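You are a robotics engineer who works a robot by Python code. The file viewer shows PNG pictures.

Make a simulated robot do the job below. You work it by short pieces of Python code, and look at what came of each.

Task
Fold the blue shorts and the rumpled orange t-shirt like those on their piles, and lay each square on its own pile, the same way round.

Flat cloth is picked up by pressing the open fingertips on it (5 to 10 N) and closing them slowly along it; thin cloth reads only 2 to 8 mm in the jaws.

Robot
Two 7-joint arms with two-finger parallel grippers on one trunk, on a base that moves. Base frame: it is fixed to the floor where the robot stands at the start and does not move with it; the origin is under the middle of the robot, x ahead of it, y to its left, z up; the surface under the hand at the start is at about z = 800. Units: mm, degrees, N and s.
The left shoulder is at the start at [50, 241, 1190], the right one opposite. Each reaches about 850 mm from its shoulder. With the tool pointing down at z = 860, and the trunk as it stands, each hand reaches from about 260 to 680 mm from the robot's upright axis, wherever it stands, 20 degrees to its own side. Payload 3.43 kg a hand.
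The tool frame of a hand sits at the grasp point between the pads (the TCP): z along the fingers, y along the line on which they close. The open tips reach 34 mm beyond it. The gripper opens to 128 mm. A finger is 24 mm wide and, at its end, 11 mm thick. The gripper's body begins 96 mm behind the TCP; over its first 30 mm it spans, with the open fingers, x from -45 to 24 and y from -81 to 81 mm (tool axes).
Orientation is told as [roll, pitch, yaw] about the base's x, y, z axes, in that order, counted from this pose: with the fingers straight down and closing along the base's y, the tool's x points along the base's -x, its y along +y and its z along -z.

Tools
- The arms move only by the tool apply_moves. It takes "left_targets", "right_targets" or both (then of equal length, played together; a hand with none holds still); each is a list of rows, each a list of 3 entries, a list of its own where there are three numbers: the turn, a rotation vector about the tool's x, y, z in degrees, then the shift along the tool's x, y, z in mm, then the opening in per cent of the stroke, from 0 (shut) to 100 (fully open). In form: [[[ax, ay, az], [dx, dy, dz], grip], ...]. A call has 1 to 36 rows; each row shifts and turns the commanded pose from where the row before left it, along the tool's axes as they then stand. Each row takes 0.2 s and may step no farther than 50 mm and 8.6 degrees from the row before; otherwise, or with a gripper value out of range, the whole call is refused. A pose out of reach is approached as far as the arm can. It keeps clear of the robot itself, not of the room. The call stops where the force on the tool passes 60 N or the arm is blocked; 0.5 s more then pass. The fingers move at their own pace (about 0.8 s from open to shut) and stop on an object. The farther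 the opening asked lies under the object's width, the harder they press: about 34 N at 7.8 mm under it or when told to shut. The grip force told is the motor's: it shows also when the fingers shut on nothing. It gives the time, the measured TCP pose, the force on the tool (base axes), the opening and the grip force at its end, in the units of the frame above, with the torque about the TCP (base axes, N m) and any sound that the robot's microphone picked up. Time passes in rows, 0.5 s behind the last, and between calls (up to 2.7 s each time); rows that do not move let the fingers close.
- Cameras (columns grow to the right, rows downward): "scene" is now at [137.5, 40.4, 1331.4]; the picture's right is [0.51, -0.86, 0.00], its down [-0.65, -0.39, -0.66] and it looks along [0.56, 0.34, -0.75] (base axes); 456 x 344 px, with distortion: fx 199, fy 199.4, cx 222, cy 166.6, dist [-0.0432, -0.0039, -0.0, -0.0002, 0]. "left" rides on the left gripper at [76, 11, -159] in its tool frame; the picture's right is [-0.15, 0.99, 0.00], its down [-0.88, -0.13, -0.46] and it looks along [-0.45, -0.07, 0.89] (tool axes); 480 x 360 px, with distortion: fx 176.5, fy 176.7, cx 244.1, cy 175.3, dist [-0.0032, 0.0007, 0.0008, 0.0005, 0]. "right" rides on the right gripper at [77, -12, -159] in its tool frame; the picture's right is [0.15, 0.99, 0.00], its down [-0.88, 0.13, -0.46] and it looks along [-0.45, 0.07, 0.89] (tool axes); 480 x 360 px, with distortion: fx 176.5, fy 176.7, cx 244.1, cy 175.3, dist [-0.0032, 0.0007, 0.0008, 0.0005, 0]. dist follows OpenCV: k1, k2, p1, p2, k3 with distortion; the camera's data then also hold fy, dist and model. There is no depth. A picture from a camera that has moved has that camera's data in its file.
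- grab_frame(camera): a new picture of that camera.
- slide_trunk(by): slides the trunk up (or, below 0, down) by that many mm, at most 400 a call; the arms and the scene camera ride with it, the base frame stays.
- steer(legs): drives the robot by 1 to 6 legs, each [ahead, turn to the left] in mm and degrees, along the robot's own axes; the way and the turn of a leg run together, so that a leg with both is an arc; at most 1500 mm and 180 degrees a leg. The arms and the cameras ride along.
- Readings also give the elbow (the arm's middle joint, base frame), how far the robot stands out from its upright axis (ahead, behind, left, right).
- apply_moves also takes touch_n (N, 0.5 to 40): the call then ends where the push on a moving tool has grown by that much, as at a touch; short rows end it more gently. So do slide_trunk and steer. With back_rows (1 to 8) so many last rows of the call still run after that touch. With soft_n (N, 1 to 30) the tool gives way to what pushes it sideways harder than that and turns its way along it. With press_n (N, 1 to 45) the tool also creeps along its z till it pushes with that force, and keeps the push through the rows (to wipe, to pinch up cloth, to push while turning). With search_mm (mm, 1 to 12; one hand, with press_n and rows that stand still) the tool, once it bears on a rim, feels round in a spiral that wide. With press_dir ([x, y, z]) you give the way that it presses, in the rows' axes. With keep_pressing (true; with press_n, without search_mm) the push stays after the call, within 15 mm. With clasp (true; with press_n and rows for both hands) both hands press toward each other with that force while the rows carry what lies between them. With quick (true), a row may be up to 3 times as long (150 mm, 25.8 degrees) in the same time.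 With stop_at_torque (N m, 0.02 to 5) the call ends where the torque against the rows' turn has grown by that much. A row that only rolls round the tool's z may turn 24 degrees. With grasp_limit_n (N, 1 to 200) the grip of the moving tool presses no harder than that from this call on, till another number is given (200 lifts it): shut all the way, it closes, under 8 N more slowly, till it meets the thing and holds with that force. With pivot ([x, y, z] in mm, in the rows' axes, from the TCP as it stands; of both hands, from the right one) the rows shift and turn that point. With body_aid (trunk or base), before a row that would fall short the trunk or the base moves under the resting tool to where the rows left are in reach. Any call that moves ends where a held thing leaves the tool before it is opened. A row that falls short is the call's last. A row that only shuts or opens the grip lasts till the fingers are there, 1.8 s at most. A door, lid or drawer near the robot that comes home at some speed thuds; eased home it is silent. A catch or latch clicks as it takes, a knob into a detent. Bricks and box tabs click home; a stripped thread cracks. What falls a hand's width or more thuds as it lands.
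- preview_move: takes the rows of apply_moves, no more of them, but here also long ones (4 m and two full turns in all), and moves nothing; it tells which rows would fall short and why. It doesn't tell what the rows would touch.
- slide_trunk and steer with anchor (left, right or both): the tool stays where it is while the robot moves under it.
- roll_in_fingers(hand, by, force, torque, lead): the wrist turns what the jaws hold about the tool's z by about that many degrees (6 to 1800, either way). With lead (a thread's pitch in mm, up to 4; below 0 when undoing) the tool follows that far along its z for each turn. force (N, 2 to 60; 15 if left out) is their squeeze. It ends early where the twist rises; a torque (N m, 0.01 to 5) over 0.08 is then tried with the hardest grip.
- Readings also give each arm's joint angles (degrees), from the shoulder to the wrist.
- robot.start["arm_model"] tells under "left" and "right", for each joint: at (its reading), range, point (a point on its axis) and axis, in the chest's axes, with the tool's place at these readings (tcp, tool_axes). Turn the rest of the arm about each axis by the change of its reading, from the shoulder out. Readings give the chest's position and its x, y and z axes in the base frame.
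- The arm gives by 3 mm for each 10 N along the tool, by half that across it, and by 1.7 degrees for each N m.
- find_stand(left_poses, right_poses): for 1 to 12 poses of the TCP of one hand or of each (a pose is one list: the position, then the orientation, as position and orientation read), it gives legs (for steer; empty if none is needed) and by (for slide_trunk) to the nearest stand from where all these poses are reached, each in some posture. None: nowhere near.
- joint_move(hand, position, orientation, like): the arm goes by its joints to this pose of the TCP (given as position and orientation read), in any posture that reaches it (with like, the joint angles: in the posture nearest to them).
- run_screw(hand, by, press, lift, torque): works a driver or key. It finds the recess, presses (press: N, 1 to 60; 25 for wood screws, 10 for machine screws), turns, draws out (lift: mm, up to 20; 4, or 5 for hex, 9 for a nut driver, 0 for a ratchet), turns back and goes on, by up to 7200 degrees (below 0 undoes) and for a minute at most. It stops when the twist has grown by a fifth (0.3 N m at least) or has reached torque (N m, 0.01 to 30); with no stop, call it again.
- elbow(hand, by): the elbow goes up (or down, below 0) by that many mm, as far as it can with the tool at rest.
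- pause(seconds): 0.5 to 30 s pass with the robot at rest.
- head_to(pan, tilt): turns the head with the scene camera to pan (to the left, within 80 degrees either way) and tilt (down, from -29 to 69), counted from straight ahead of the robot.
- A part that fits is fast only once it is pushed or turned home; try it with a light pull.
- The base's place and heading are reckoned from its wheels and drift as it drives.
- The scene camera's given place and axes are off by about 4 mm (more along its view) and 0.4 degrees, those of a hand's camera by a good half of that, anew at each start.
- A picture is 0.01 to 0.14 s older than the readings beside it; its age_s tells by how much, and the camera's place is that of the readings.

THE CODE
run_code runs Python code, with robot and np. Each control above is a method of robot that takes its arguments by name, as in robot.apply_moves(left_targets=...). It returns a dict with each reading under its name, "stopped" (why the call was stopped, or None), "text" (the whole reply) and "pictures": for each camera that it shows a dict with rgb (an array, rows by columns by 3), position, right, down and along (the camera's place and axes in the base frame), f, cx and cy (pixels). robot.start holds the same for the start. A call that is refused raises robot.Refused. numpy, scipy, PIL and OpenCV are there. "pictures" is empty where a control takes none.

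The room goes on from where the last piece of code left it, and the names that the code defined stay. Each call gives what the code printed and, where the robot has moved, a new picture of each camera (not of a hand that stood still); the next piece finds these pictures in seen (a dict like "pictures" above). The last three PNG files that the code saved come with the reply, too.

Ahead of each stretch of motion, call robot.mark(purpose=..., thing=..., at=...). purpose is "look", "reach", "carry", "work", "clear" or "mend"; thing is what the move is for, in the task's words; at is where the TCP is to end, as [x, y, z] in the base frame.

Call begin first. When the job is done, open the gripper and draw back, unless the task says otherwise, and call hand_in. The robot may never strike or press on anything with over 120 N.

Request:
begin()

```text
The code runs in /workdir/runs/start0.
time: 0.0
left_position: [306.1, 316.4, 1111.3]
left_orientation: [0.0, 0.0, 0.0]
left_force: [0.0, 0.0, 0.0]
left_ft_torque: [0.0, 0.0, 0.0]
left_grip_width: 128.0
left_gripper_force: 0.1
left_joint angles: [-5.5, 116.0, 28.4, 126.6, -56.3, 90.7, -135.3]
left_elbow: [81.0, 516.0, 1332.0]
right_position: [372.7, -12.7, 1071.8]
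right_orientation: [0.3, 0.0, -0.1]
right_force: [0.0, 0.0, 0.0]
right_ft_torque: [0.0, 0.0, 0.0]
right_grip_width: 128.0
right_gripper_force: 0.0
right_joint angles: [103.5, 16.5, -82.9, 102.9, -74.8, 97.2, -91.7]
right_elbow: [344.0, -310.0, 1263.0]
trunk travel left (down, up): [-361.0, 40.0]
robot x, y, heading: [2.8, -0.2, 0.2]
stands out: [420.0, 280.0, 590.0, 360.0]
chest position: [-0.0, 0.0, 1190.2]
chest axes: [[1.0, 0.0, 0.0], [0.0, 1.0, 0.0], [0.0, 0.0, 1.0]]
head pan, tilt: [30.9, 49.0]
at 0 s; pictures: scene, right, left
```

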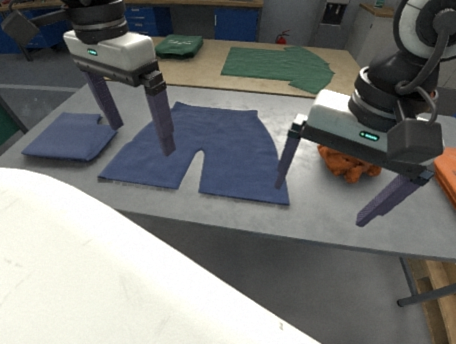

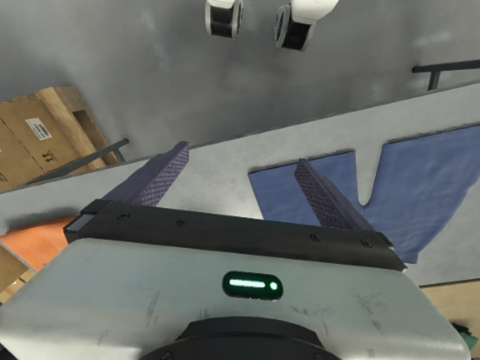

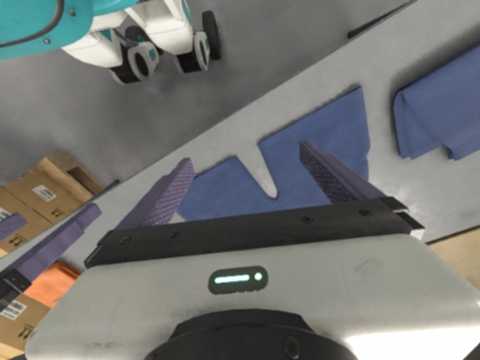

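```python
import cv2, json
from PIL import Image
print({k:(v if k not in ('pictures','arm_model') else '...') for k,v in robot.start.items()})
print(robot.start['arm_model'])
for k,p in robot.start['pictures'].items():
    print(k,{kk:(vv if kk!='rgb' else vv.shape) for kk,vv in p.items()})
def save(name,img,s=1):
    if s!=1: img=cv2.resize(img,None,fx=s,fy=s,interpolation=cv2.INTER_CUBIC)
    Image.fromarray(img).save(name)
save('a.png',robot.start['pictures']['scene']['rgb'],3)
```

```text
{'stopped': None, 'text': 'time: 0.0\nleft_position: [306.1, 316.4, 1111.3]\nleft_orientation: [0.0, 0.0, 0.0]\nleft_force: [0.0, 0.0, 0.0]\nleft_ft_torque: [0.0, 0.0, 0.0]\nleft_grip_width: 128.0\nleft_gripper_force: 0.1\nleft_joint angles: [-5.5, 116.0, 28.4, 126.6, -56.3, 90.7, -135.3]\nleft_elbow: [81.0, 516.0, 1332.0]\nright_position: [372.7, -12.7, 1071.8]\nright_orientation: [0.3, 0.0, -0.1]\nright_force: [0.0, 0.0, 0.0]\nright_ft_torque: [0.0, 0.0, 0.0]\nright_grip_width: 128.0\nright_gripper_force: 0.0\nright_joint angles: [103.5, 16.5, -82.9, 102.9, -74.8, 97.2, -91.7]\nright_elbow: [344.0, -310.0, 1263.0]\ntrunk travel left (down, up): [-361.0, 40.0]\nrobot x, y, heading: [2.8, -0.2, 0.2]\nstands out: [420.0, 280.0, 590.0, 360.0]\nchest position: [-0.0, 0.0, 1190.2]\nchest axes: [[1.0, 0.0, 0.0], [0.0, 1.0, 0.0], [0.0, 0.0, 1.0]]\nhead pan, tilt: [30.9, 49.0]', 'time': 0.0, 'left_position': [306.1, 316.4, 1111.3], 'left_orientation': [0.0, 0.0, 0.0], 'left_force': [0.0, 0.0, 0.0], 'left_ft_torque': [0.0, 0.0, 0.0], 'left_grip_width': 128.0, 'left_gripper_force': 0.1, 'left_joint angles': [-5.5, 116.0, 28.4, 126.6, -56.3, 90.7, -135.3], 'left_elbow': [81.0, 516.0, 1332.0], 'right_position': [372.7, -12.7, 1071.8], 'right_orientation': [0.3, 0.0, -0.1], 'right_force': [0.0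, 0.0, 0.0], 'right_ft_torque': [0.0, 0.0, 0.0], 'right_grip_width': 128.0, 'right_gripper_force': 0.0, 'right_joint angles': [103.5, 16.5, -82.9, 102.9, -74.8, 97.2, -91.7], 'right_elbow': [344.0, -310.0, 1263.0], 'trunk travel left (down, up)': [-361.0, 40.0], 'robot x, y, heading': [2.8, -0.2, 0.2], 'stands out': [420.0, 280.0, 590.0, 360.0], 'chest position': [-0.0, 0.0, 1190.2], 'chest axes': [[1.0, 0.0, 0.0], [0.0, 1.0, 0.0], [0.0, 0.0, 1.0]], 'head pan, tilt': [30.9, 49.0], 'pictures': '...', 'arm_model': '...'}
{'left': {'at': [-5.49, 116.04, 28.35, 126.63, -56.34, 90.73, -135.31], 'range': [[-66.0, 170.0], [-23.0, 147.0], [-147.0, 147.0], [2.0, 144.0], [-164.0, 164.0], [-115.0, 115.0], [-172.0, 172.0]], 'point': [[50.0, 176.7, 0.0], [50.0, 241.1, 0.0], [53.9, 324.7, 40.6], [81.3, 515.5, 142.3], [161.2, 459.9, 154.6], [306.2, 316.4, 157.1], [306.1, 316.4, 102.1]], 'axis': [[0.0, -1.0, 0.0], [0.9954, 0.0, -0.0956], [-0.042, -0.8985, -0.437], [0.3971, 0.3863, -0.8325], [-0.7106, 0.7034, -0.0126], [0.7035, 0.7107, -0.0003], [0.0003, 0.0001, 1.0]], 'slides': [False, False, False, False, False, False, False], 'tcp': [306.1, 316.4, -78.9], 'tool_axes': [[-1.0, 0.0004, 0.0003], [0.0004, 1.0, -0.0001], [-0.0003, -0.0001, -1.0]]}, 'right': {'at': [103.52, 16.49, -82.93, 102.88, -74.83, 97.17, -91.72], 'range': [[-66.0, 170.0], [-23.0, 147.0], [-147.0, 147.0], [2.0, 144.0], [-164.0, 164.0], [-115.0, 115.0], [-172.0, 172.0]], 'point': [[50.0, -176.8, 0.0], [50.0, -241.2, 0.0], [136.7, -267.6, 20.8], [343.9, -310.1, 73.2], [366.2, -216.3, 91.0], [372.6, -14.1, 117.7], [372.6, -13.8, 62.7]], 'axis': [[0.0, -1.0, 0.0], [0.2338, 0.0, -0.9723], [0.9323, -0.2839, 0.2241], [-0.2659, -0.118, 0.9567], [0.0312, 0.9909, 0.1309], [-0.9995, 0.0316, -0.0005], [0.0007, 0.006, -1.0]], 'slides':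 [False, False, False, False, False, False, False], 'tcp': [372.7, -12.7, -118.3], 'tool_axes': [[-1.0, 0.0015, -0.0007], [0.0015, 1.0, 0.006], [0.0007, 0.006, -1.0]]}}
scene {'position': array([ 137.5,   40.4, 1331.4]), 'right': array([ 0.5139, -0.8578,  0.    ]), 'down': array([-0.647 , -0.3876, -0.6567]), 'along': array([ 0.5633,  0.3375, -0.7542]), 'f': 199.0, 'cx': 222.0, 'cy': 166.6, 'fy': 199.4, 'dist': array([-0.0432, -0.0039, -0.    , -0.0002,  0.    ]), 'model': 'radial', 'age_s': 0.102, 'rgb': (344, 456, 3)}
right {'position': array([ 295.6,  -24.6, 1230.1]), 'right': array([-0.1461,  0.9892,  0.0061]), 'down': array([0.8805, 0.1271, 0.4567]), 'along': array([ 0.451 ,  0.0721, -0.8896]), 'f': 176.5, 'cx': 244.1, 'cy': 175.3, 'fy': 176.7, 'dist': array([-0.0032,  0.0007,  0.0008,  0.0005,  0.    ]), 'model': 'radial', 'age_s': 0.11, 'rgb': (360, 480, 3)}
left {'position': array([ 228.5,  327.9, 1270.9]), 'right': array([ 1.454e-01,  9.894e-01, -2.000e-04]), 'down': array([ 0.8811, -0.1294,  0.4548]), 'along': array([ 0.45  , -0.0663, -0.8906]), 'f': 176.5, 'cx': 244.1, 'cy': 175.3, 'fy': 176.7, 'dist': array([-0.0032,  0.0007,  0.0008,  0.0005,  0.    ]), 'model': 'radial', 'age_s': 0.118, 'rgb': (360, 480, 3)}
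at 0 s; pictures: a.png
```

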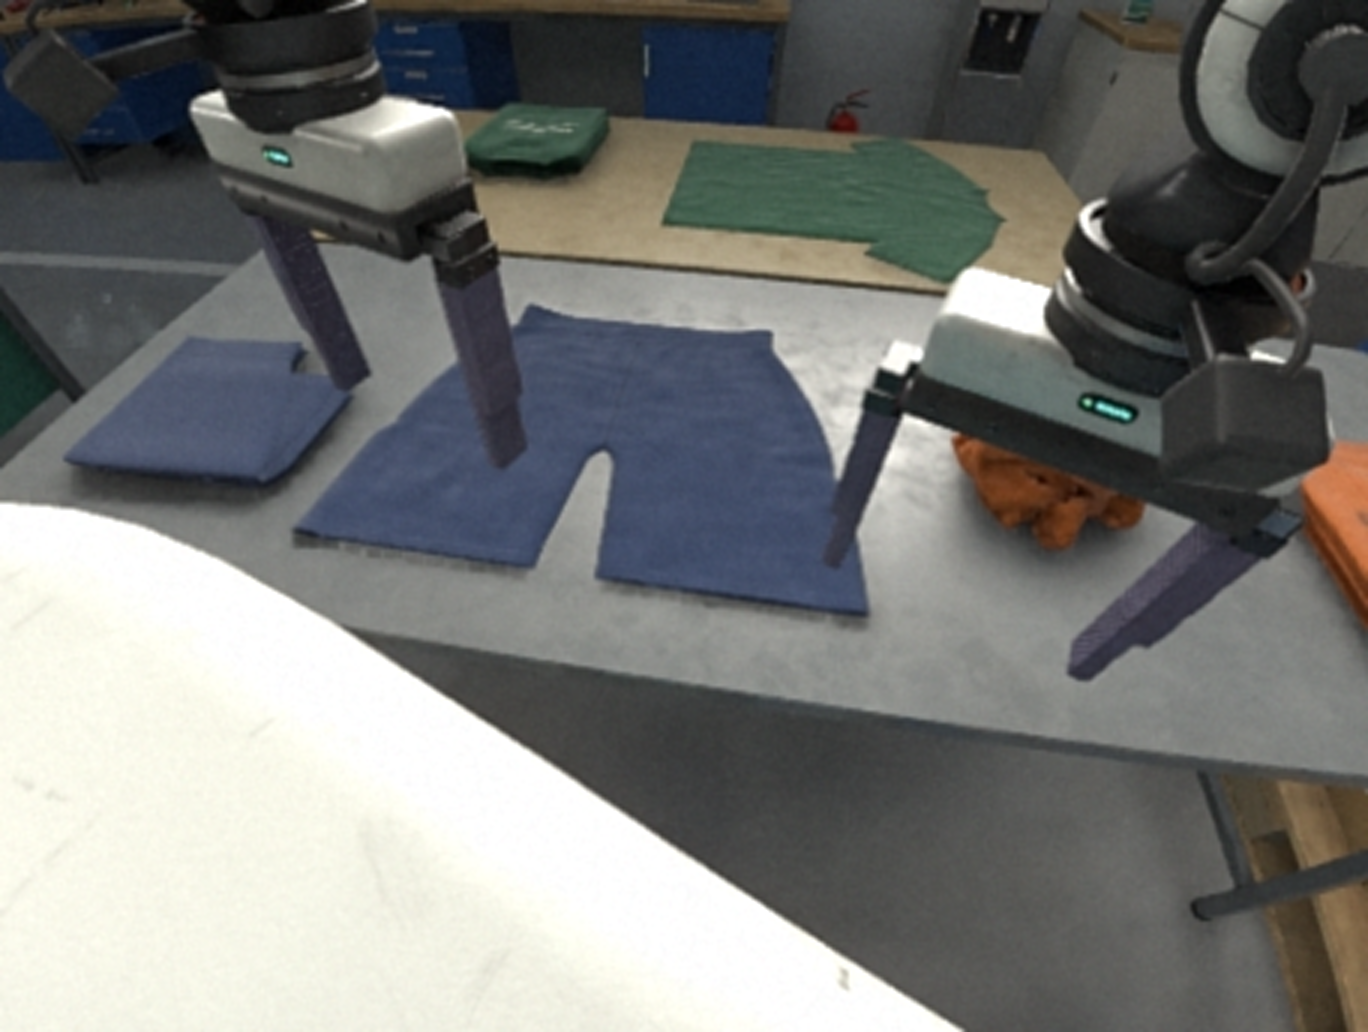

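```python
def project(p,P):
    P=np.asarray(P,float); d=P-p['position']
    x=d@p['right'];y=d@p['down'];z=d@p['along']
    z=np.where(z<1e-3,np.nan,z)
    a=x/z;b=y/z;r2=a*a+b*b
    k1,k2,p1,p2,k3=p['dist']
    r2=np.where(r2>3.6,np.nan,r2)
    f=1+k1*r2+k2*r2**2+k3*r2**3
    u=a*f+2*p1*a*b+p2*(r2+2*a*a); v=b*f+p1*(r2+2*b*b)+2*p2*a*b
    return np.stack([p['f']*u+p['cx'],p['fy']*v+p['cy']],-1)
def ray(p,uv):
    K=np.array([[p['f'],0,p['cx']],[0,p['fy'],p['cy']],[0,0,1]])
    n=cv2.undistortPointsIter(np.array(uv,float).reshape(-1,1,2),K,np.array(p['dist'],float),None,None,(3,100,1e-9)).reshape(-1,2)
    return n[:,:1]*p['right']+n[:,1:]*p['down']+p['along']
def onplane(p,uv,z=800):
    d=ray(p,uv); t=(z-p['position'][2])/d[:,2]
    return p['position']+d*t[:,None]
def avg(cam,n=8):
    ps=[]
    for i in range(n):
        r=robot.grab_frame(camera=cam)
        p=r['pictures'][cam] if 'pictures' in r else r
        ps.append(p)
    q=dict(ps[-1]); q['rgb']=np.clip(np.mean([a['rgb'] for a in ps],0)+.5,0,255).astype(np.uint8)
    return q
def ortho(p,xr,yr,z=800,s=1.0,grid=100,ang=0,org=(0,0),gain=1):
    # up = +x (frame rotated by ang), left = +y
    H=int((xr[1]-xr[0])*s);W=int((yr[1]-yr[0])*s)
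    xs=xr[1]-(np.arange(H)+.5)/s; ys=yr[1]-(np.arange(W)+.5)/s
    X,Y=np.meshgrid(xs,ys,indexing='ij')
    c,sn=np.cos(np.radians(ang)),np.sin(np.radians(ang))
    P=np.stack([org[0]+c*X-sn*Y,org[1]+sn*X+c*Y,np.full_like(X,z)],-1)
    uv=np.nan_to_num(project(p,P),nan=-100).astype(np.float32)
    im=cv2.remap(p['rgb'],uv[...,0],uv[...,1],cv2.INTER_CUBIC)
    if gain!=1: im=np.clip(im.astype(float)*gain,0,255).astype(np.uint8)
    if grid:
        ov=im.copy()
        for x in np.arange(np.ceil(xr[0]/grid)*grid,xr[1],grid):
            r=int((xr[1]-x)*s); cv2.line(ov,(0,r),(W,r),(255,255,0),1)
        for y in np.arange(np.ceil(yr[0]/grid)*grid,yr[1],grid):
            cc=int((yr[1]-y)*s); cv2.line(ov,(cc,0),(cc,H),(255,255,0),1)
        im=cv2.addWeighted(ov,.25,im,.75,0)
        for x in np.arange(np.ceil(xr[0]/grid)*grid,xr[1],grid):
            r=int((xr[1]-x)*s); cv2.putText(im,str(int(x)),(2,r-2),0,.45,(255,255,0),1)
        for y in np.arange(np.ceil(yr[0]/grid)*grid,yr[1],grid):
            cc=int((yr[1]-y)*s); cv2.putText(im,str(int(y)),(cc+2,12),0,.45,(255,255,0),1)
    return im
r=robot.grab_frame(camera='scene'); print(r.keys()); print(r.get('text'))
S0=avg('scene');L0=avg('left');R0=avg('right')
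save('a.png',ortho(S0,(-200,1400),(-900,1300),s=.6))
save('b.png',ortho(L0,(-200,1400),(-900,1300),s=.6))
save('c.png',ortho(R0,(-200,1400),(-900,1300),s=.6))
```

```text
dict_keys(['stopped', 'text', 'taken', 'pictures'])
taken
at 0 s; pictures: a.png, b.png, c.png
```

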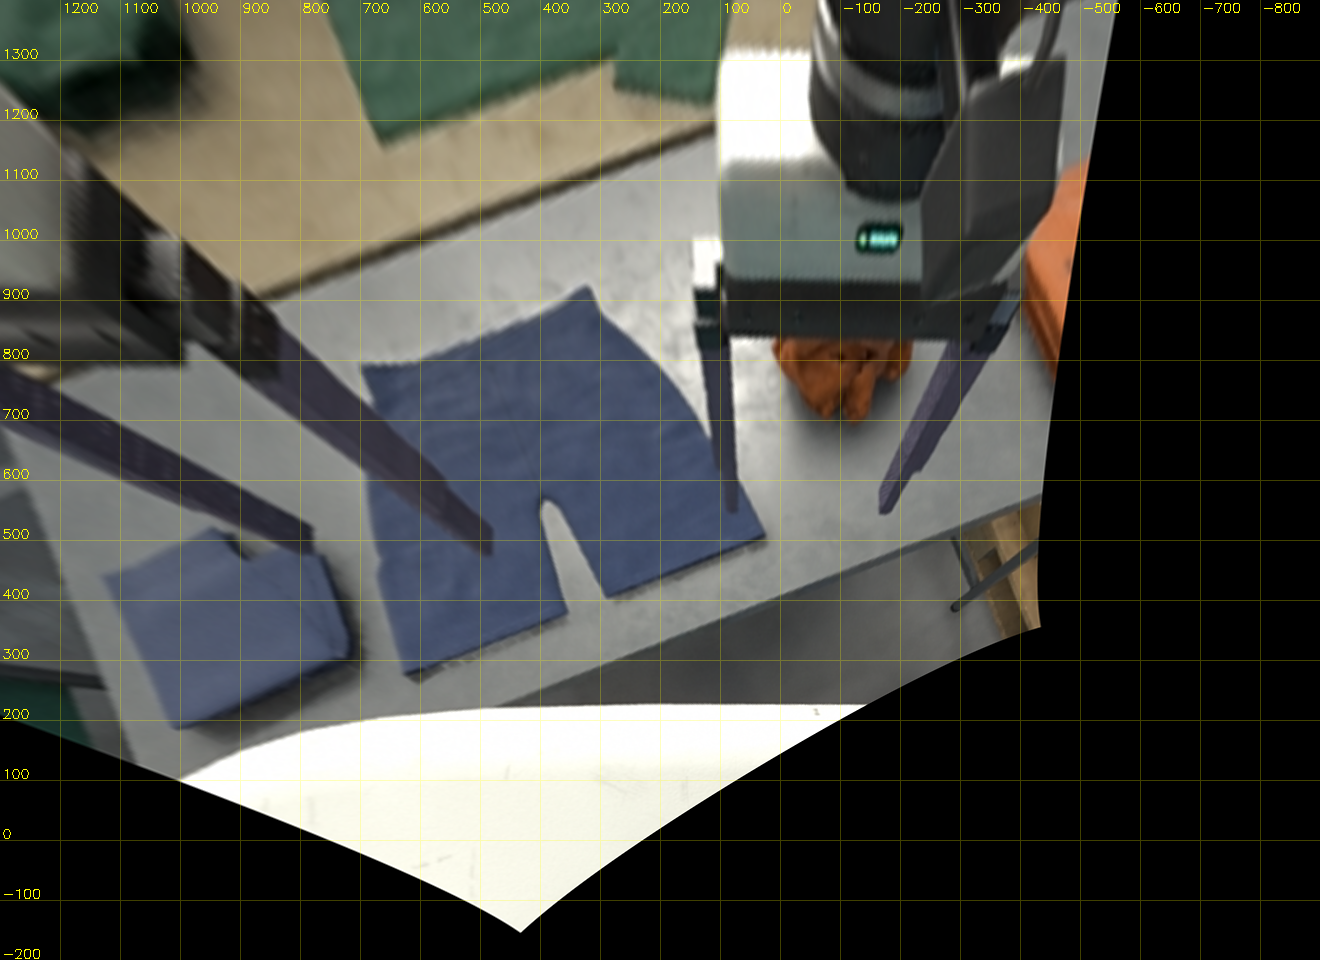

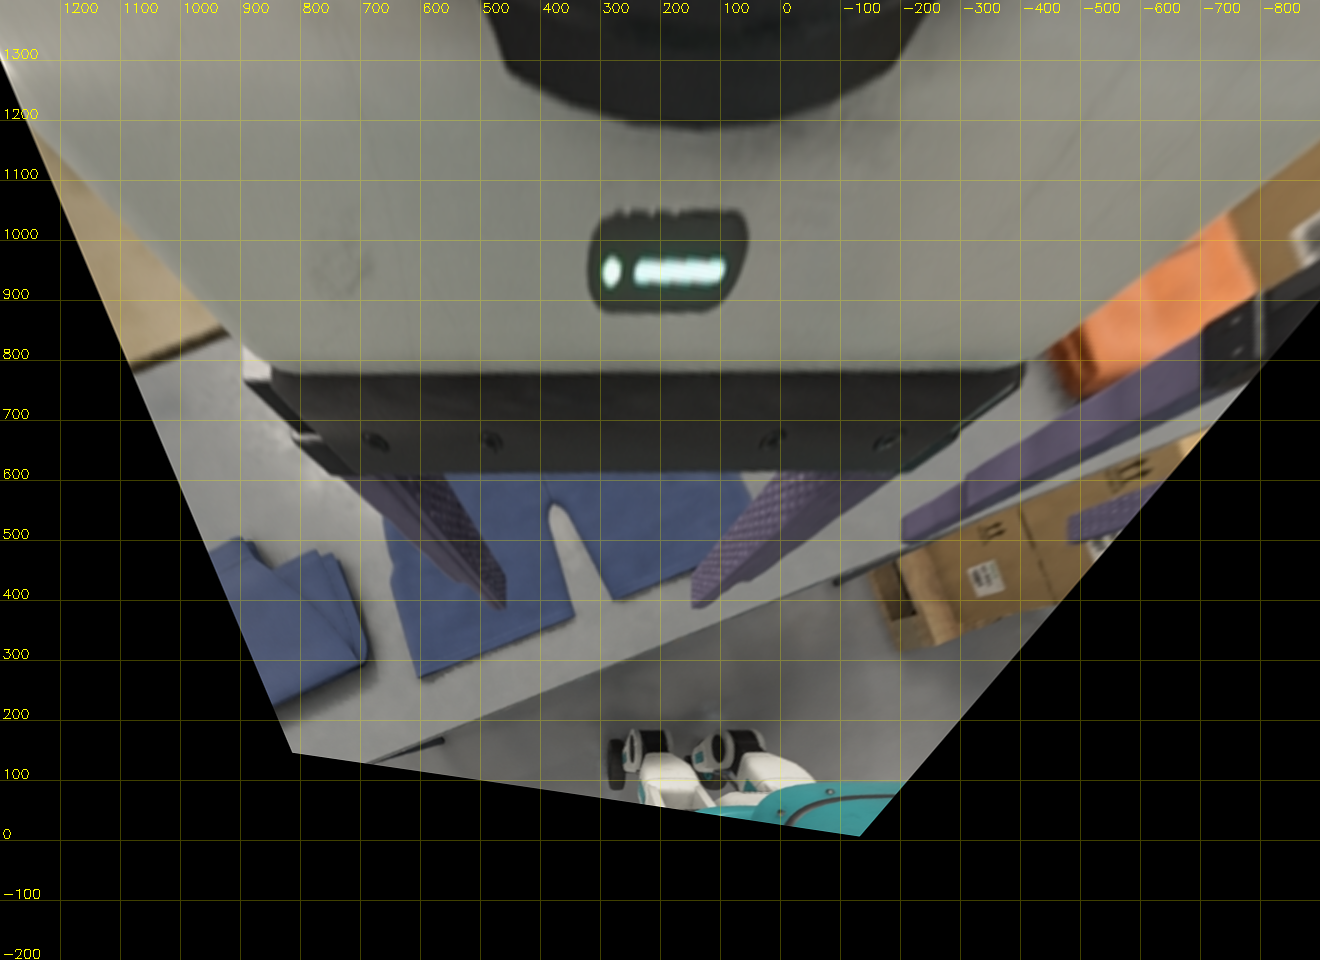

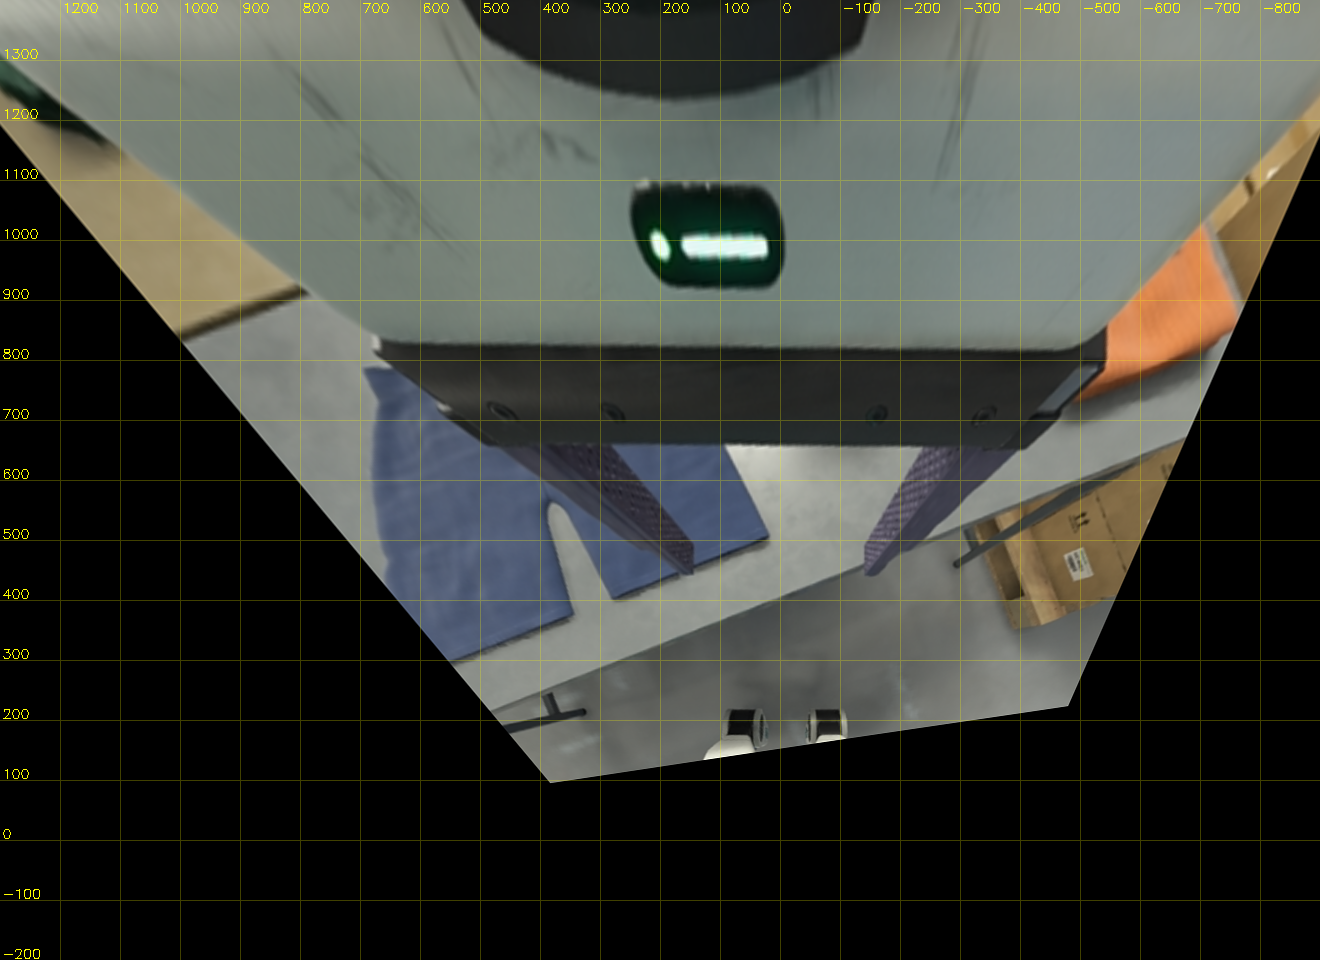

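```python
S0=avg('scene',24);L0=avg('left',24);R0=avg('right',12)
def crop(p,x0,y0,x1,y1,s=6,g=1.0,gam=1):
    im=p['rgb'][y0:y1,x0:x1].astype(np.float32)
    im=cv2.resize(im,None,fx=s,fy=s,interpolation=cv2.INTER_LANCZOS4)
    return np.clip(255*(np.clip(im*g,0,255)/255)**gam,0,255).astype(np.uint8)
save('a.png',crop(S0,10,100,130,175,10,1.7))
save('b.png',crop(L0,380,30,480,175,7,1.7))
save('c.png',ortho(S0,(300,1250),(-700,1100),z=805,s=.75,ang=20.5,gain=1.3))
```

```text
at 0 s; pictures: a.png, b.png, c.png
```

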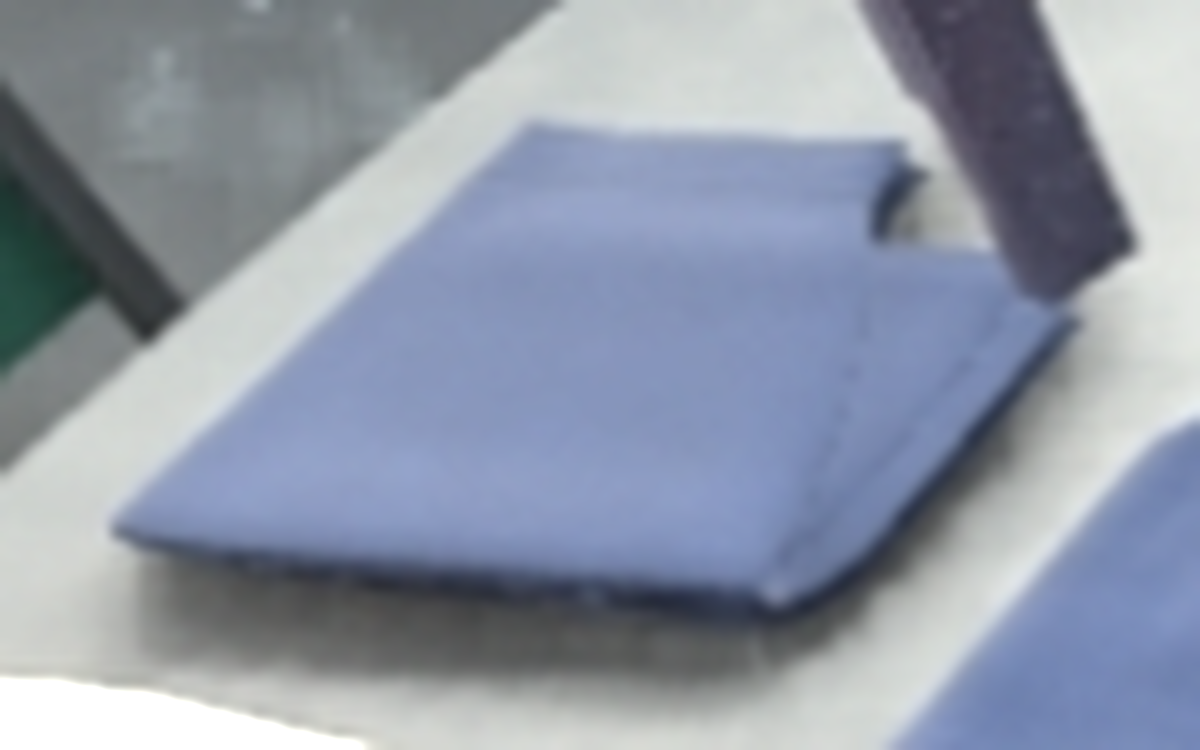

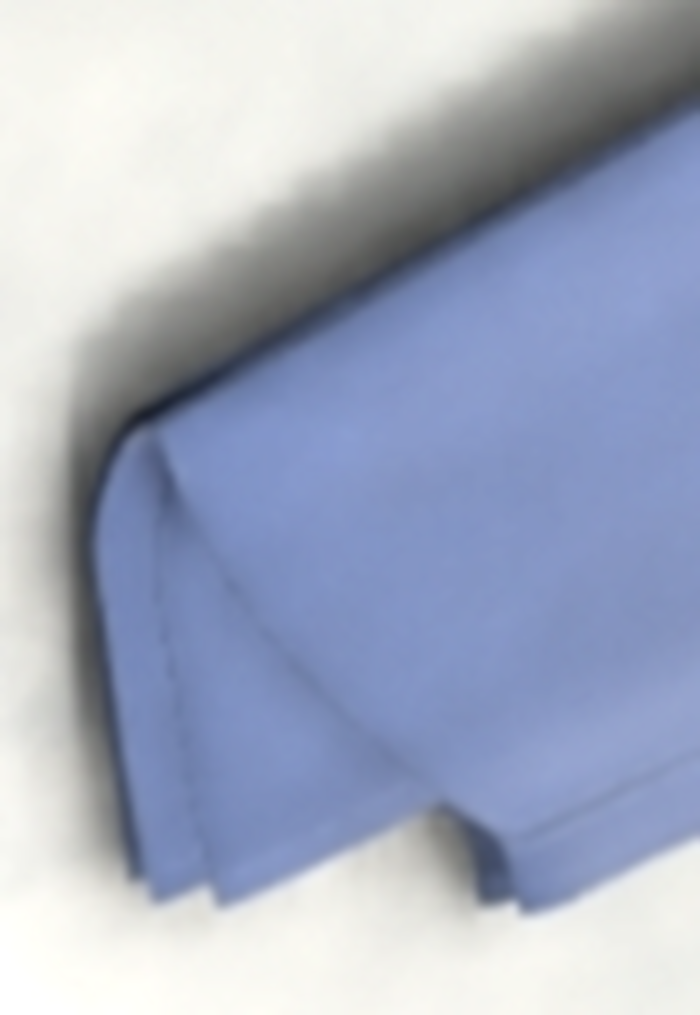

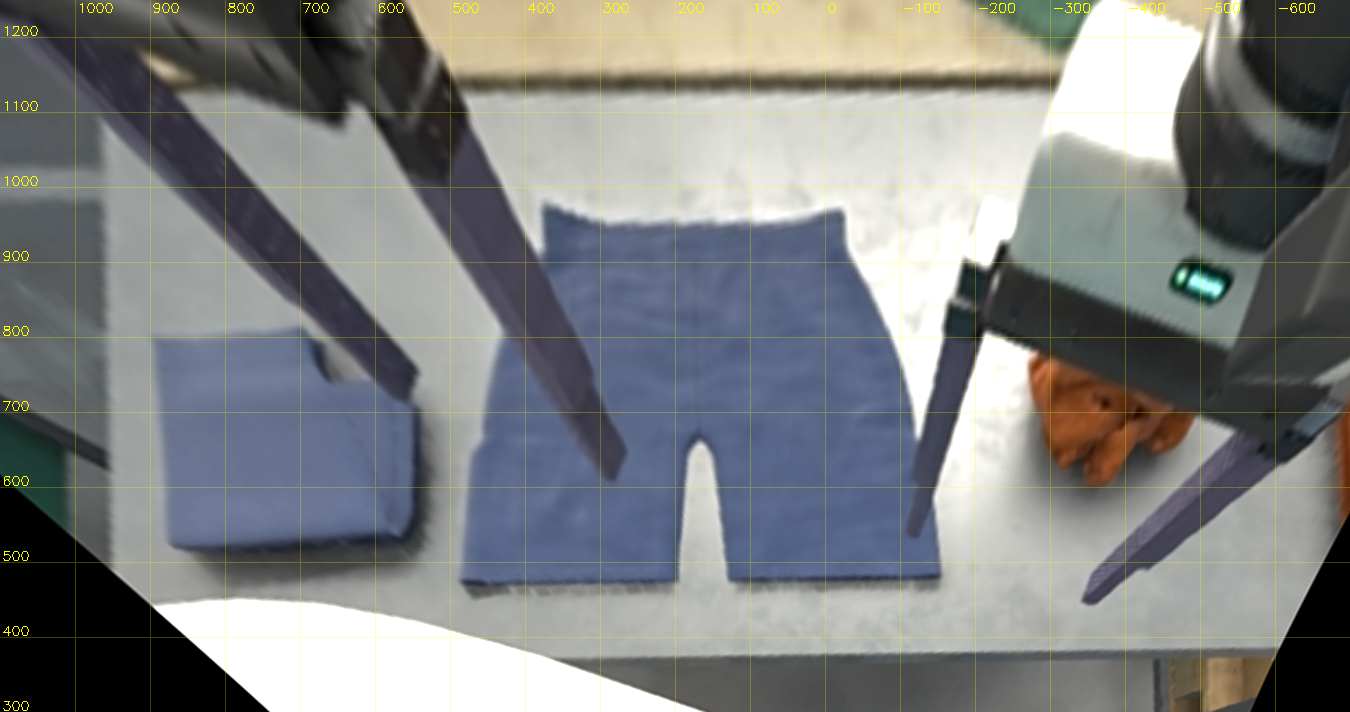

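```python
save('a.png',crop(L0,0,0,260,130,5,1.3))
save('b.png',crop(R0,160,0,480,130,4,1.3))
save('c.png',crop(R0,0,60,200,300,4,1.3))
print([m for m in dir(robot) if not m.startswith('_')])
```

```text
['Refused', 'start']
at 0 s; pictures: a.png, b.png, c.png
```

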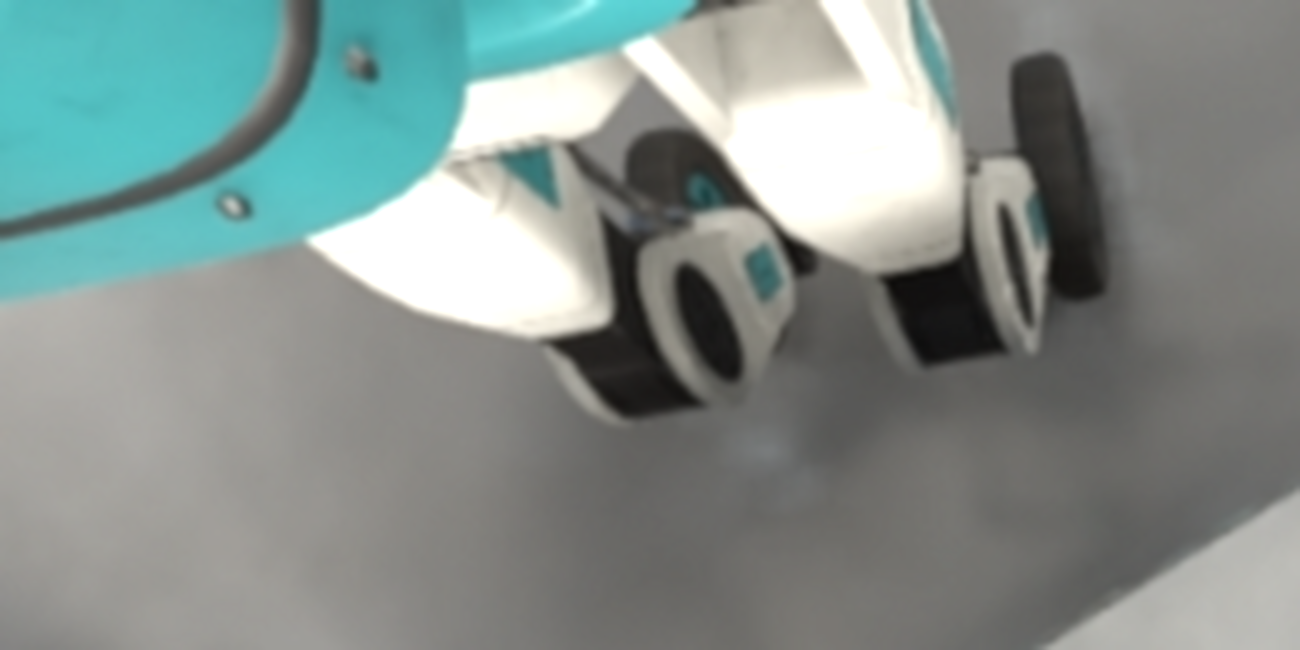

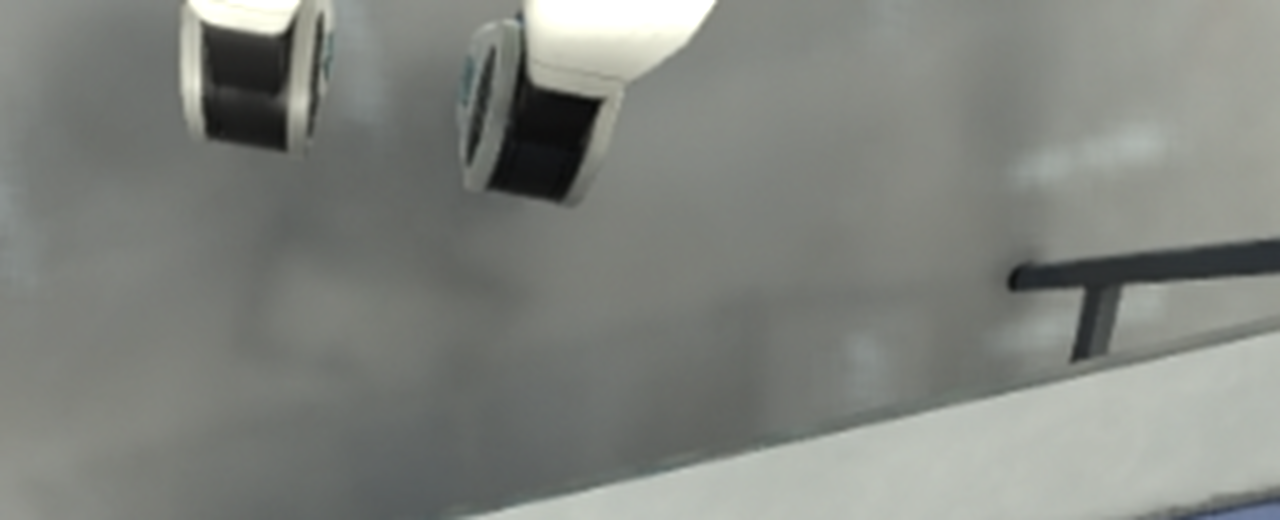

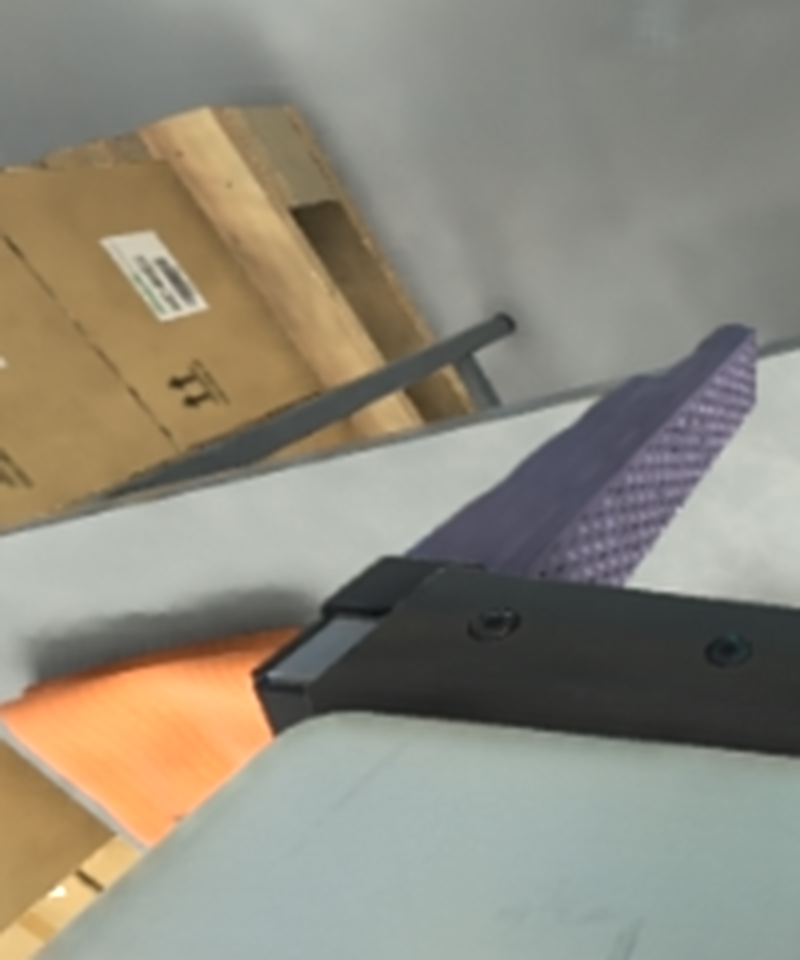

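```python
ANG=20.5
for z in (800,):
    ims=[ortho(p,(330,1030),(-250,950),z=z,s=1.1,ang=ANG,gain=1.3,grid=50) for p in (S0,L0,R0)]
for n,i in zip('abc',ims): save(n+'.png',i)
```

```text
at 0 s; pictures: a.png, b.png, c.png
```

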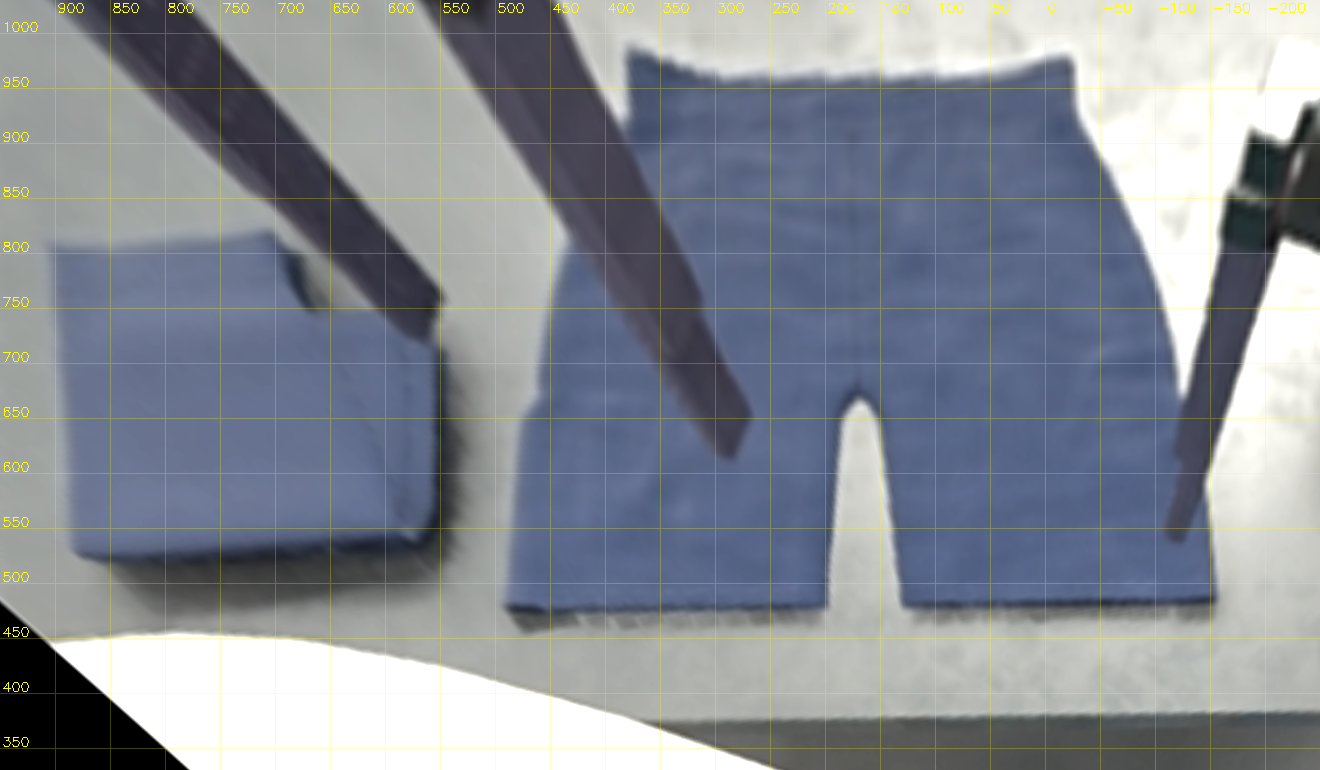

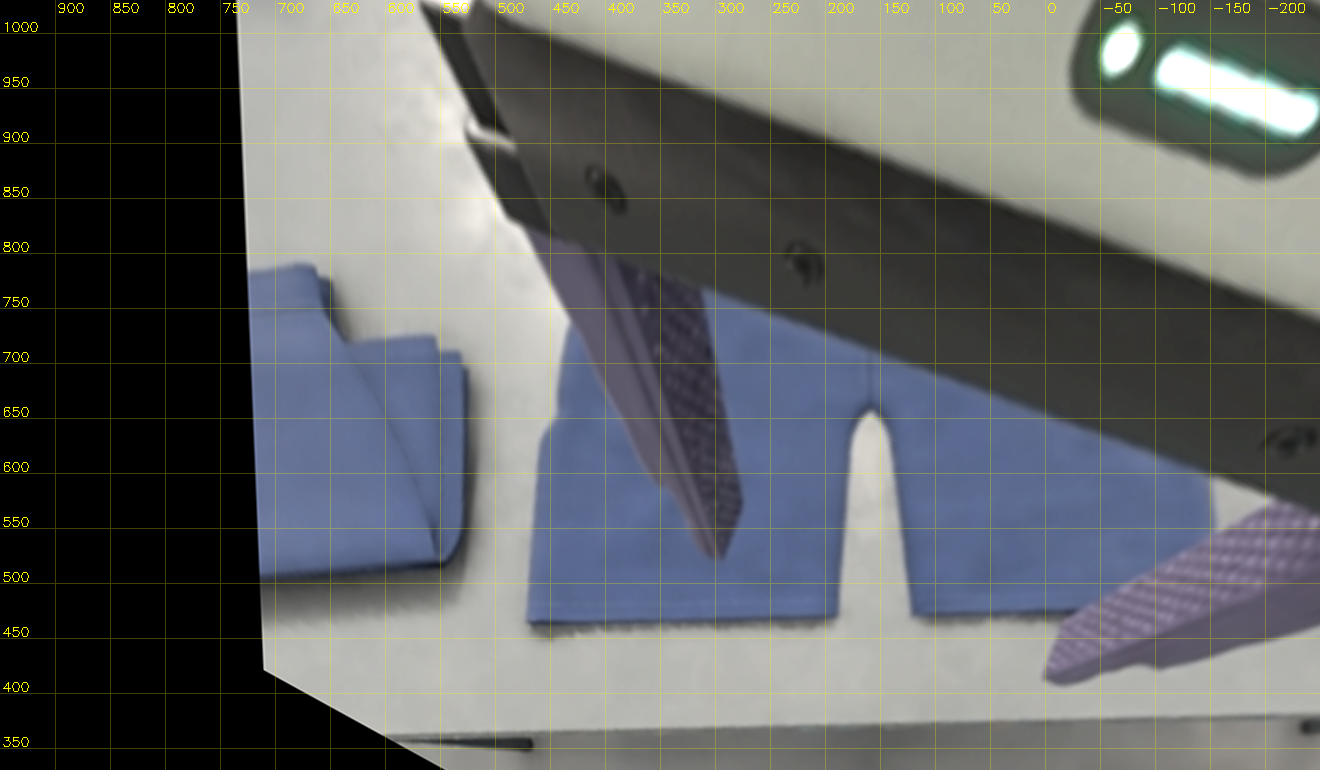

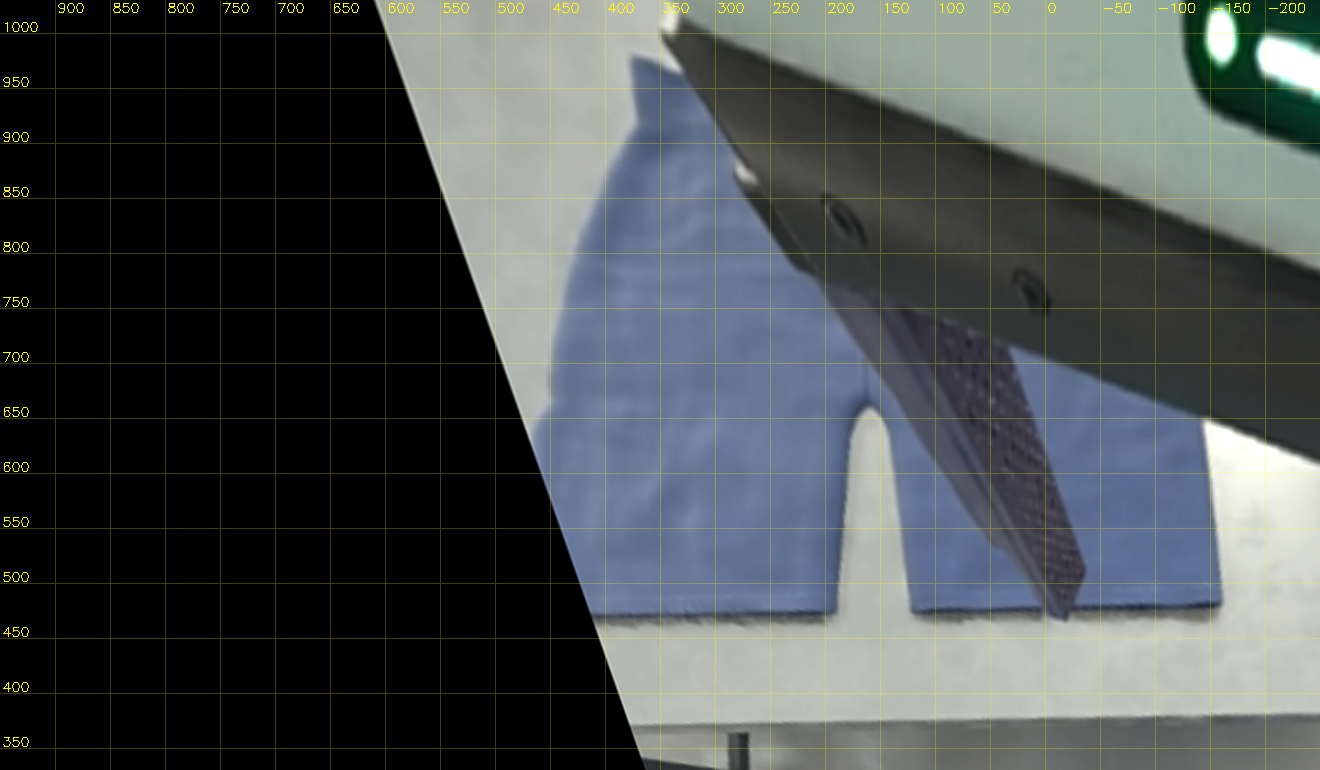

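```python
from scipy.spatial.transform import Rotation as Rot, Slerp
from scipy.optimize import least_squares
ANG=21.5
def Rz(a): return Rot.from_euler('z',a,degrees=True).as_matrix()
def Ry(a): return Rot.from_euler('y',a,degrees=True).as_matrix()
def Rx(a): return Rot.from_euler('x',a,degrees=True).as_matrix()
RD=np.diag([-1.,1,-1])
def T2B(p): return Rz(ANG)@np.array(p,float)
def B2T(p): return (Rz(-ANG)@np.array(p,float).T).T
def rpy2R(o): return Rot.from_euler('xyz',o,degrees=True).as_matrix()@RD
def R2rpy(R): return Rot.from_matrix(R@RD.T).as_euler('xyz',degrees=True)
def ori(yaw,tilt=0,roll=0):
    # table frame: yaw about z; tilt>0: fingers point along the yawed +x ; roll>0: fingers point along yawed +y
    return Rz(yaw)@Ry(-tilt)@Rx(roll)@RD
AM=robot.start['arm_model']
def fk(h,q):
    m=AM[h]; R=np.eye(3); t=np.zeros(3); pts=[]
    for i in range(7):
        p=np.array(m['point'][i]); a=np.array(m['axis'][i]); a=a/np.linalg.norm(a)
        pts.append(R@p+t)
        Ri=Rot.from_rotvec(a*np.radians(q[i]-m['at'][i])).as_matrix()
        t=R@(p-Ri@p)+t; R=R@Ri
    return R@np.array(m['tcp'])+t, R@np.array(m['tool_axes']).T, np.array(pts)
def ik(h,p,R,q0=None,w=0.02,qref=None):
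    m=AM[h]; lo,hi=np.array(m['range']).T
    q0=np.array(m['at'] if q0 is None else q0,float); qref=q0 if qref is None else np.array(qref)
    def f(q):
        pp,RR,_=fk(h,q)
        return np.r_[pp-p,200*Rot.from_matrix(RR@R.T).as_rotvec(),w*(q-qref)]
    s=least_squares(f,np.clip(q0,lo+2.1,hi-2.1),bounds=(lo+2,hi-2))
    return s.x,np.linalg.norm(s.fun[:6])
def tochest(stand,p,R,zc=1190):
    M=Rz(-stand[2]); return M@(np.array(p,float)-[stand[0],stand[1],zc]),M@R
def tip2tcp(tip,R): return np.array(tip,float)-34*R[:,2]
QN={'left':[40,50,0,70,0,60,-40],'right':[40,50,0,70,0,60,40]}
def test(h,stand,tip,R,zc=1190,q0=None):
    p,Rc=tochest(stand,tip2tcp(tip,R),R,zc)
    best=None
    for q in ([q0] if q0 is not None else [AM[h]['at'],QN[h]]):
        qq,e=ik(h,p,Rc,q)
        if best is None or e<best[1]-.5: best=(qq,e)
    qq,e=best; pts=fk(h,qq)[2]
    W=lambda x:(Rz(stand[2])@x+[stand[0],stand[1],zc]).round()
    print(h,'err %.1f'%e,qq.round(),'elbow',W(pts[3]),'wrist',W(pts[5]))
    return qq
for st in [(205,150,10),(205,120,5),(205,100,0)]:
    print(st)
    test('left',st,(915,345,803),ori(0,35))
    test('right',st,(515,440,803),ori(90,35))
for st in [(205,150,-20),(205,120,-15),(205,100,0)]:
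    print(st)
    test('left',st,(915,-20,815),ori(-10,35))
    test('right',st,(515,-135,815),ori(90,-20))
    test('right',st,(515,-135,815),ori(90,0))
```

```text
(205, 150, 10)
left err 0.0 [ 49. -14.  -4.  48.  -8. -62.   3.] elbow [ 460.  362. 1006.] wrist [ 760.  345. 1024.]
right err 0.0 [  79.   -4. -110.   91. -119.   39. -151.] elbow [ 586.   11. 1126.] wrist [ 515.  285. 1024.]
(205, 120, 5)
left err 0.0 [ 44.  -6.  -4.  58.  -2. -67.   1.] elbow [463. 352. 980.] wrist [ 760.  345. 1024.]
right err 0.0 [  77.  -14. -109.   79. -110.   38. -162.] elbow [ 554.    2. 1119.] wrist [ 515.  285. 1024.]
(205, 100, 0)
left err 0.0 [ 39.   3.  -3.  67.   3. -71.   2.] elbow [466. 354. 962.] wrist [ 760.  345. 1024.]
right err 2.7 [  45.  -21.  -77.   69. -134.   63.  170.] elbow [458. -12. 993.] wrist [ 516.  282. 1023.]
(205, 150, -20)
left err 0.0 [ 49. -21.   1.  47. -29. -66.  26.] elbow [ 515.  177. 1015.] wrist [ 762.    7. 1036.]
right err 0.0 [  59.   28.  -80.  113. -127.  113.  149.] elbow [ 357. -297. 1048.] wrist [ 515.  -43. 1069.]
right err 0.0 [  47.   38.  -59.  115. -120.  104.  134.] elbow [ 291. -326. 1023.] wrist [ 515. -135. 1085.]
(205, 120, -15)
left err 0.0 [ 49. -21.  -4.  46. -24. -65.  25.] elbow [ 511.  171. 1017.] wrist [ 762.    7. 1036.]
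right err 0.0 [  61.   29.  -83.  116. -124.  113.  158.] elbow [ 394. -318. 1055.] wrist [ 515.  -43. 1069.]
right err 0.0 [  43.   39.  -57.  120. -121.  106.  140.] elbow [ 316. -349. 1014.] wrist [ 515. -135. 1085.]
(205, 100, 0)
left err 15.6 [ 72. -21. -89.  21.  52. -47.  45.] elbow [ 524.  211. 1104.] wrist [ 748.   23. 1034.]
right err 3.7 [ 115.   19. -145.  129.  -95.   60. -170.] elbow [ 531. -231. 1300.] wrist [ 510.  -41. 1068.]
right err 0.0 [  26.   53.  -42.  133. -121.  105.  150.] elbow [ 355. -381. 1020.] wrist [ 515. -135. 1085.]
at 0 s; pictures: none, as the robot has not moved
```

```python
ST=dict(robot.start)
def upd(r):
    global ST
    for k,v in r.items():
        if k not in('pictures',): ST[k]=v
    return r
def stand():
    x,y,hd=ST['robot x, y, heading']; p=B2T([x,y,0]); return (p[0],p[1],hd-ANG)
def pose(h):
    return B2T(ST[h+'_position']), Rz(-ANG)@rpy2R(ST[h+'_orientation'])
def tip(h):
    p,R=pose(h); return p+34*R[:,2]
def show(r=None):
    if r is not None and r.get('stopped'): print('STOPPED:',r['stopped'])
    print('t',ST['time'],'stand',np.round(stand(),1),'chest z',ST['chest position'][2],'out',ST['stands out'])
    for h in('left','right'):
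        p,R=pose(h)
        print(h,'tip',tip(h).round(1),'z',R[:,2].round(2),'y',R[:,1].round(2),'F',ST[h+'_force'],'w',ST[h+'_grip_width'],'gf',ST[h+'_gripper_force'],'q',np.round(ST[h+'_joint angles']),'el',B2T(ST[h+'_elbow']).round())
    if r is not None:
        known=('time','left_','right_','trunk travel','robot x','stands out','chest','head pan')
        for l in r['text'].split('\n'):
            if not l.startswith(known): print('  >',l)
def simlegs(st,legs):
    x,y,h=st
    for d,a in legs:
        ar=np.radians(a); c=d if abs(ar)<1e-6 else d*np.sin(ar/2)/(ar/2)
        x+=c*np.cos(np.radians(h+a/2)); y+=c*np.sin(np.radians(h+a/2)); h+=a
    return np.array([x,y,h])
def mark(purpose,thing,at): robot.mark(purpose=purpose,thing=thing,at=[float(round(x,1)) for x in T2B(at)])
goal=np.array([210,125,8])
s=least_squares(lambda x:simlegs(stand(),[[40,x[0]],[x[1],x[2]]])-goal,[70,220,-40])
legs=[[40,float(s.x[0])],[float(s.x[1]),float(s.x[2])]]; print(legs)
mark('reach','blue shorts',[900,330,834])
r=upd(robot.steer(legs=legs)); show(r)
```

```text
[[40, 80.32151731499458], [214.0595755145242, -51.02151731499458]]
t 6.5 stand [202.3 117.6   6.7] chest z 1190.2 out [420.0, 280.0, 590.0, 360.0]
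left tip [ 469.   469.7 1077.3] z [ 0.  0. -1.] y [-0.12  0.99  0.  ] F [0.2, 0.2, -1.8] w 128.0 gf 0.0 q [  -5.  116.   28.  127.  -56.   91. -135.] el [ 222.  641. 1332.]
right tip [ 573.9  150.3 1037.5] z [-0.    0.01 -1.  ] y [-0.11  0.99  0.01] F [-0.2, -0.5, -1.7] w 128.0 gf 0.0 q [104.  16. -83. 103. -75.  97. -92.] el [ 580. -149. 1263.]
at 7 s; pictures: scene, right, left
```

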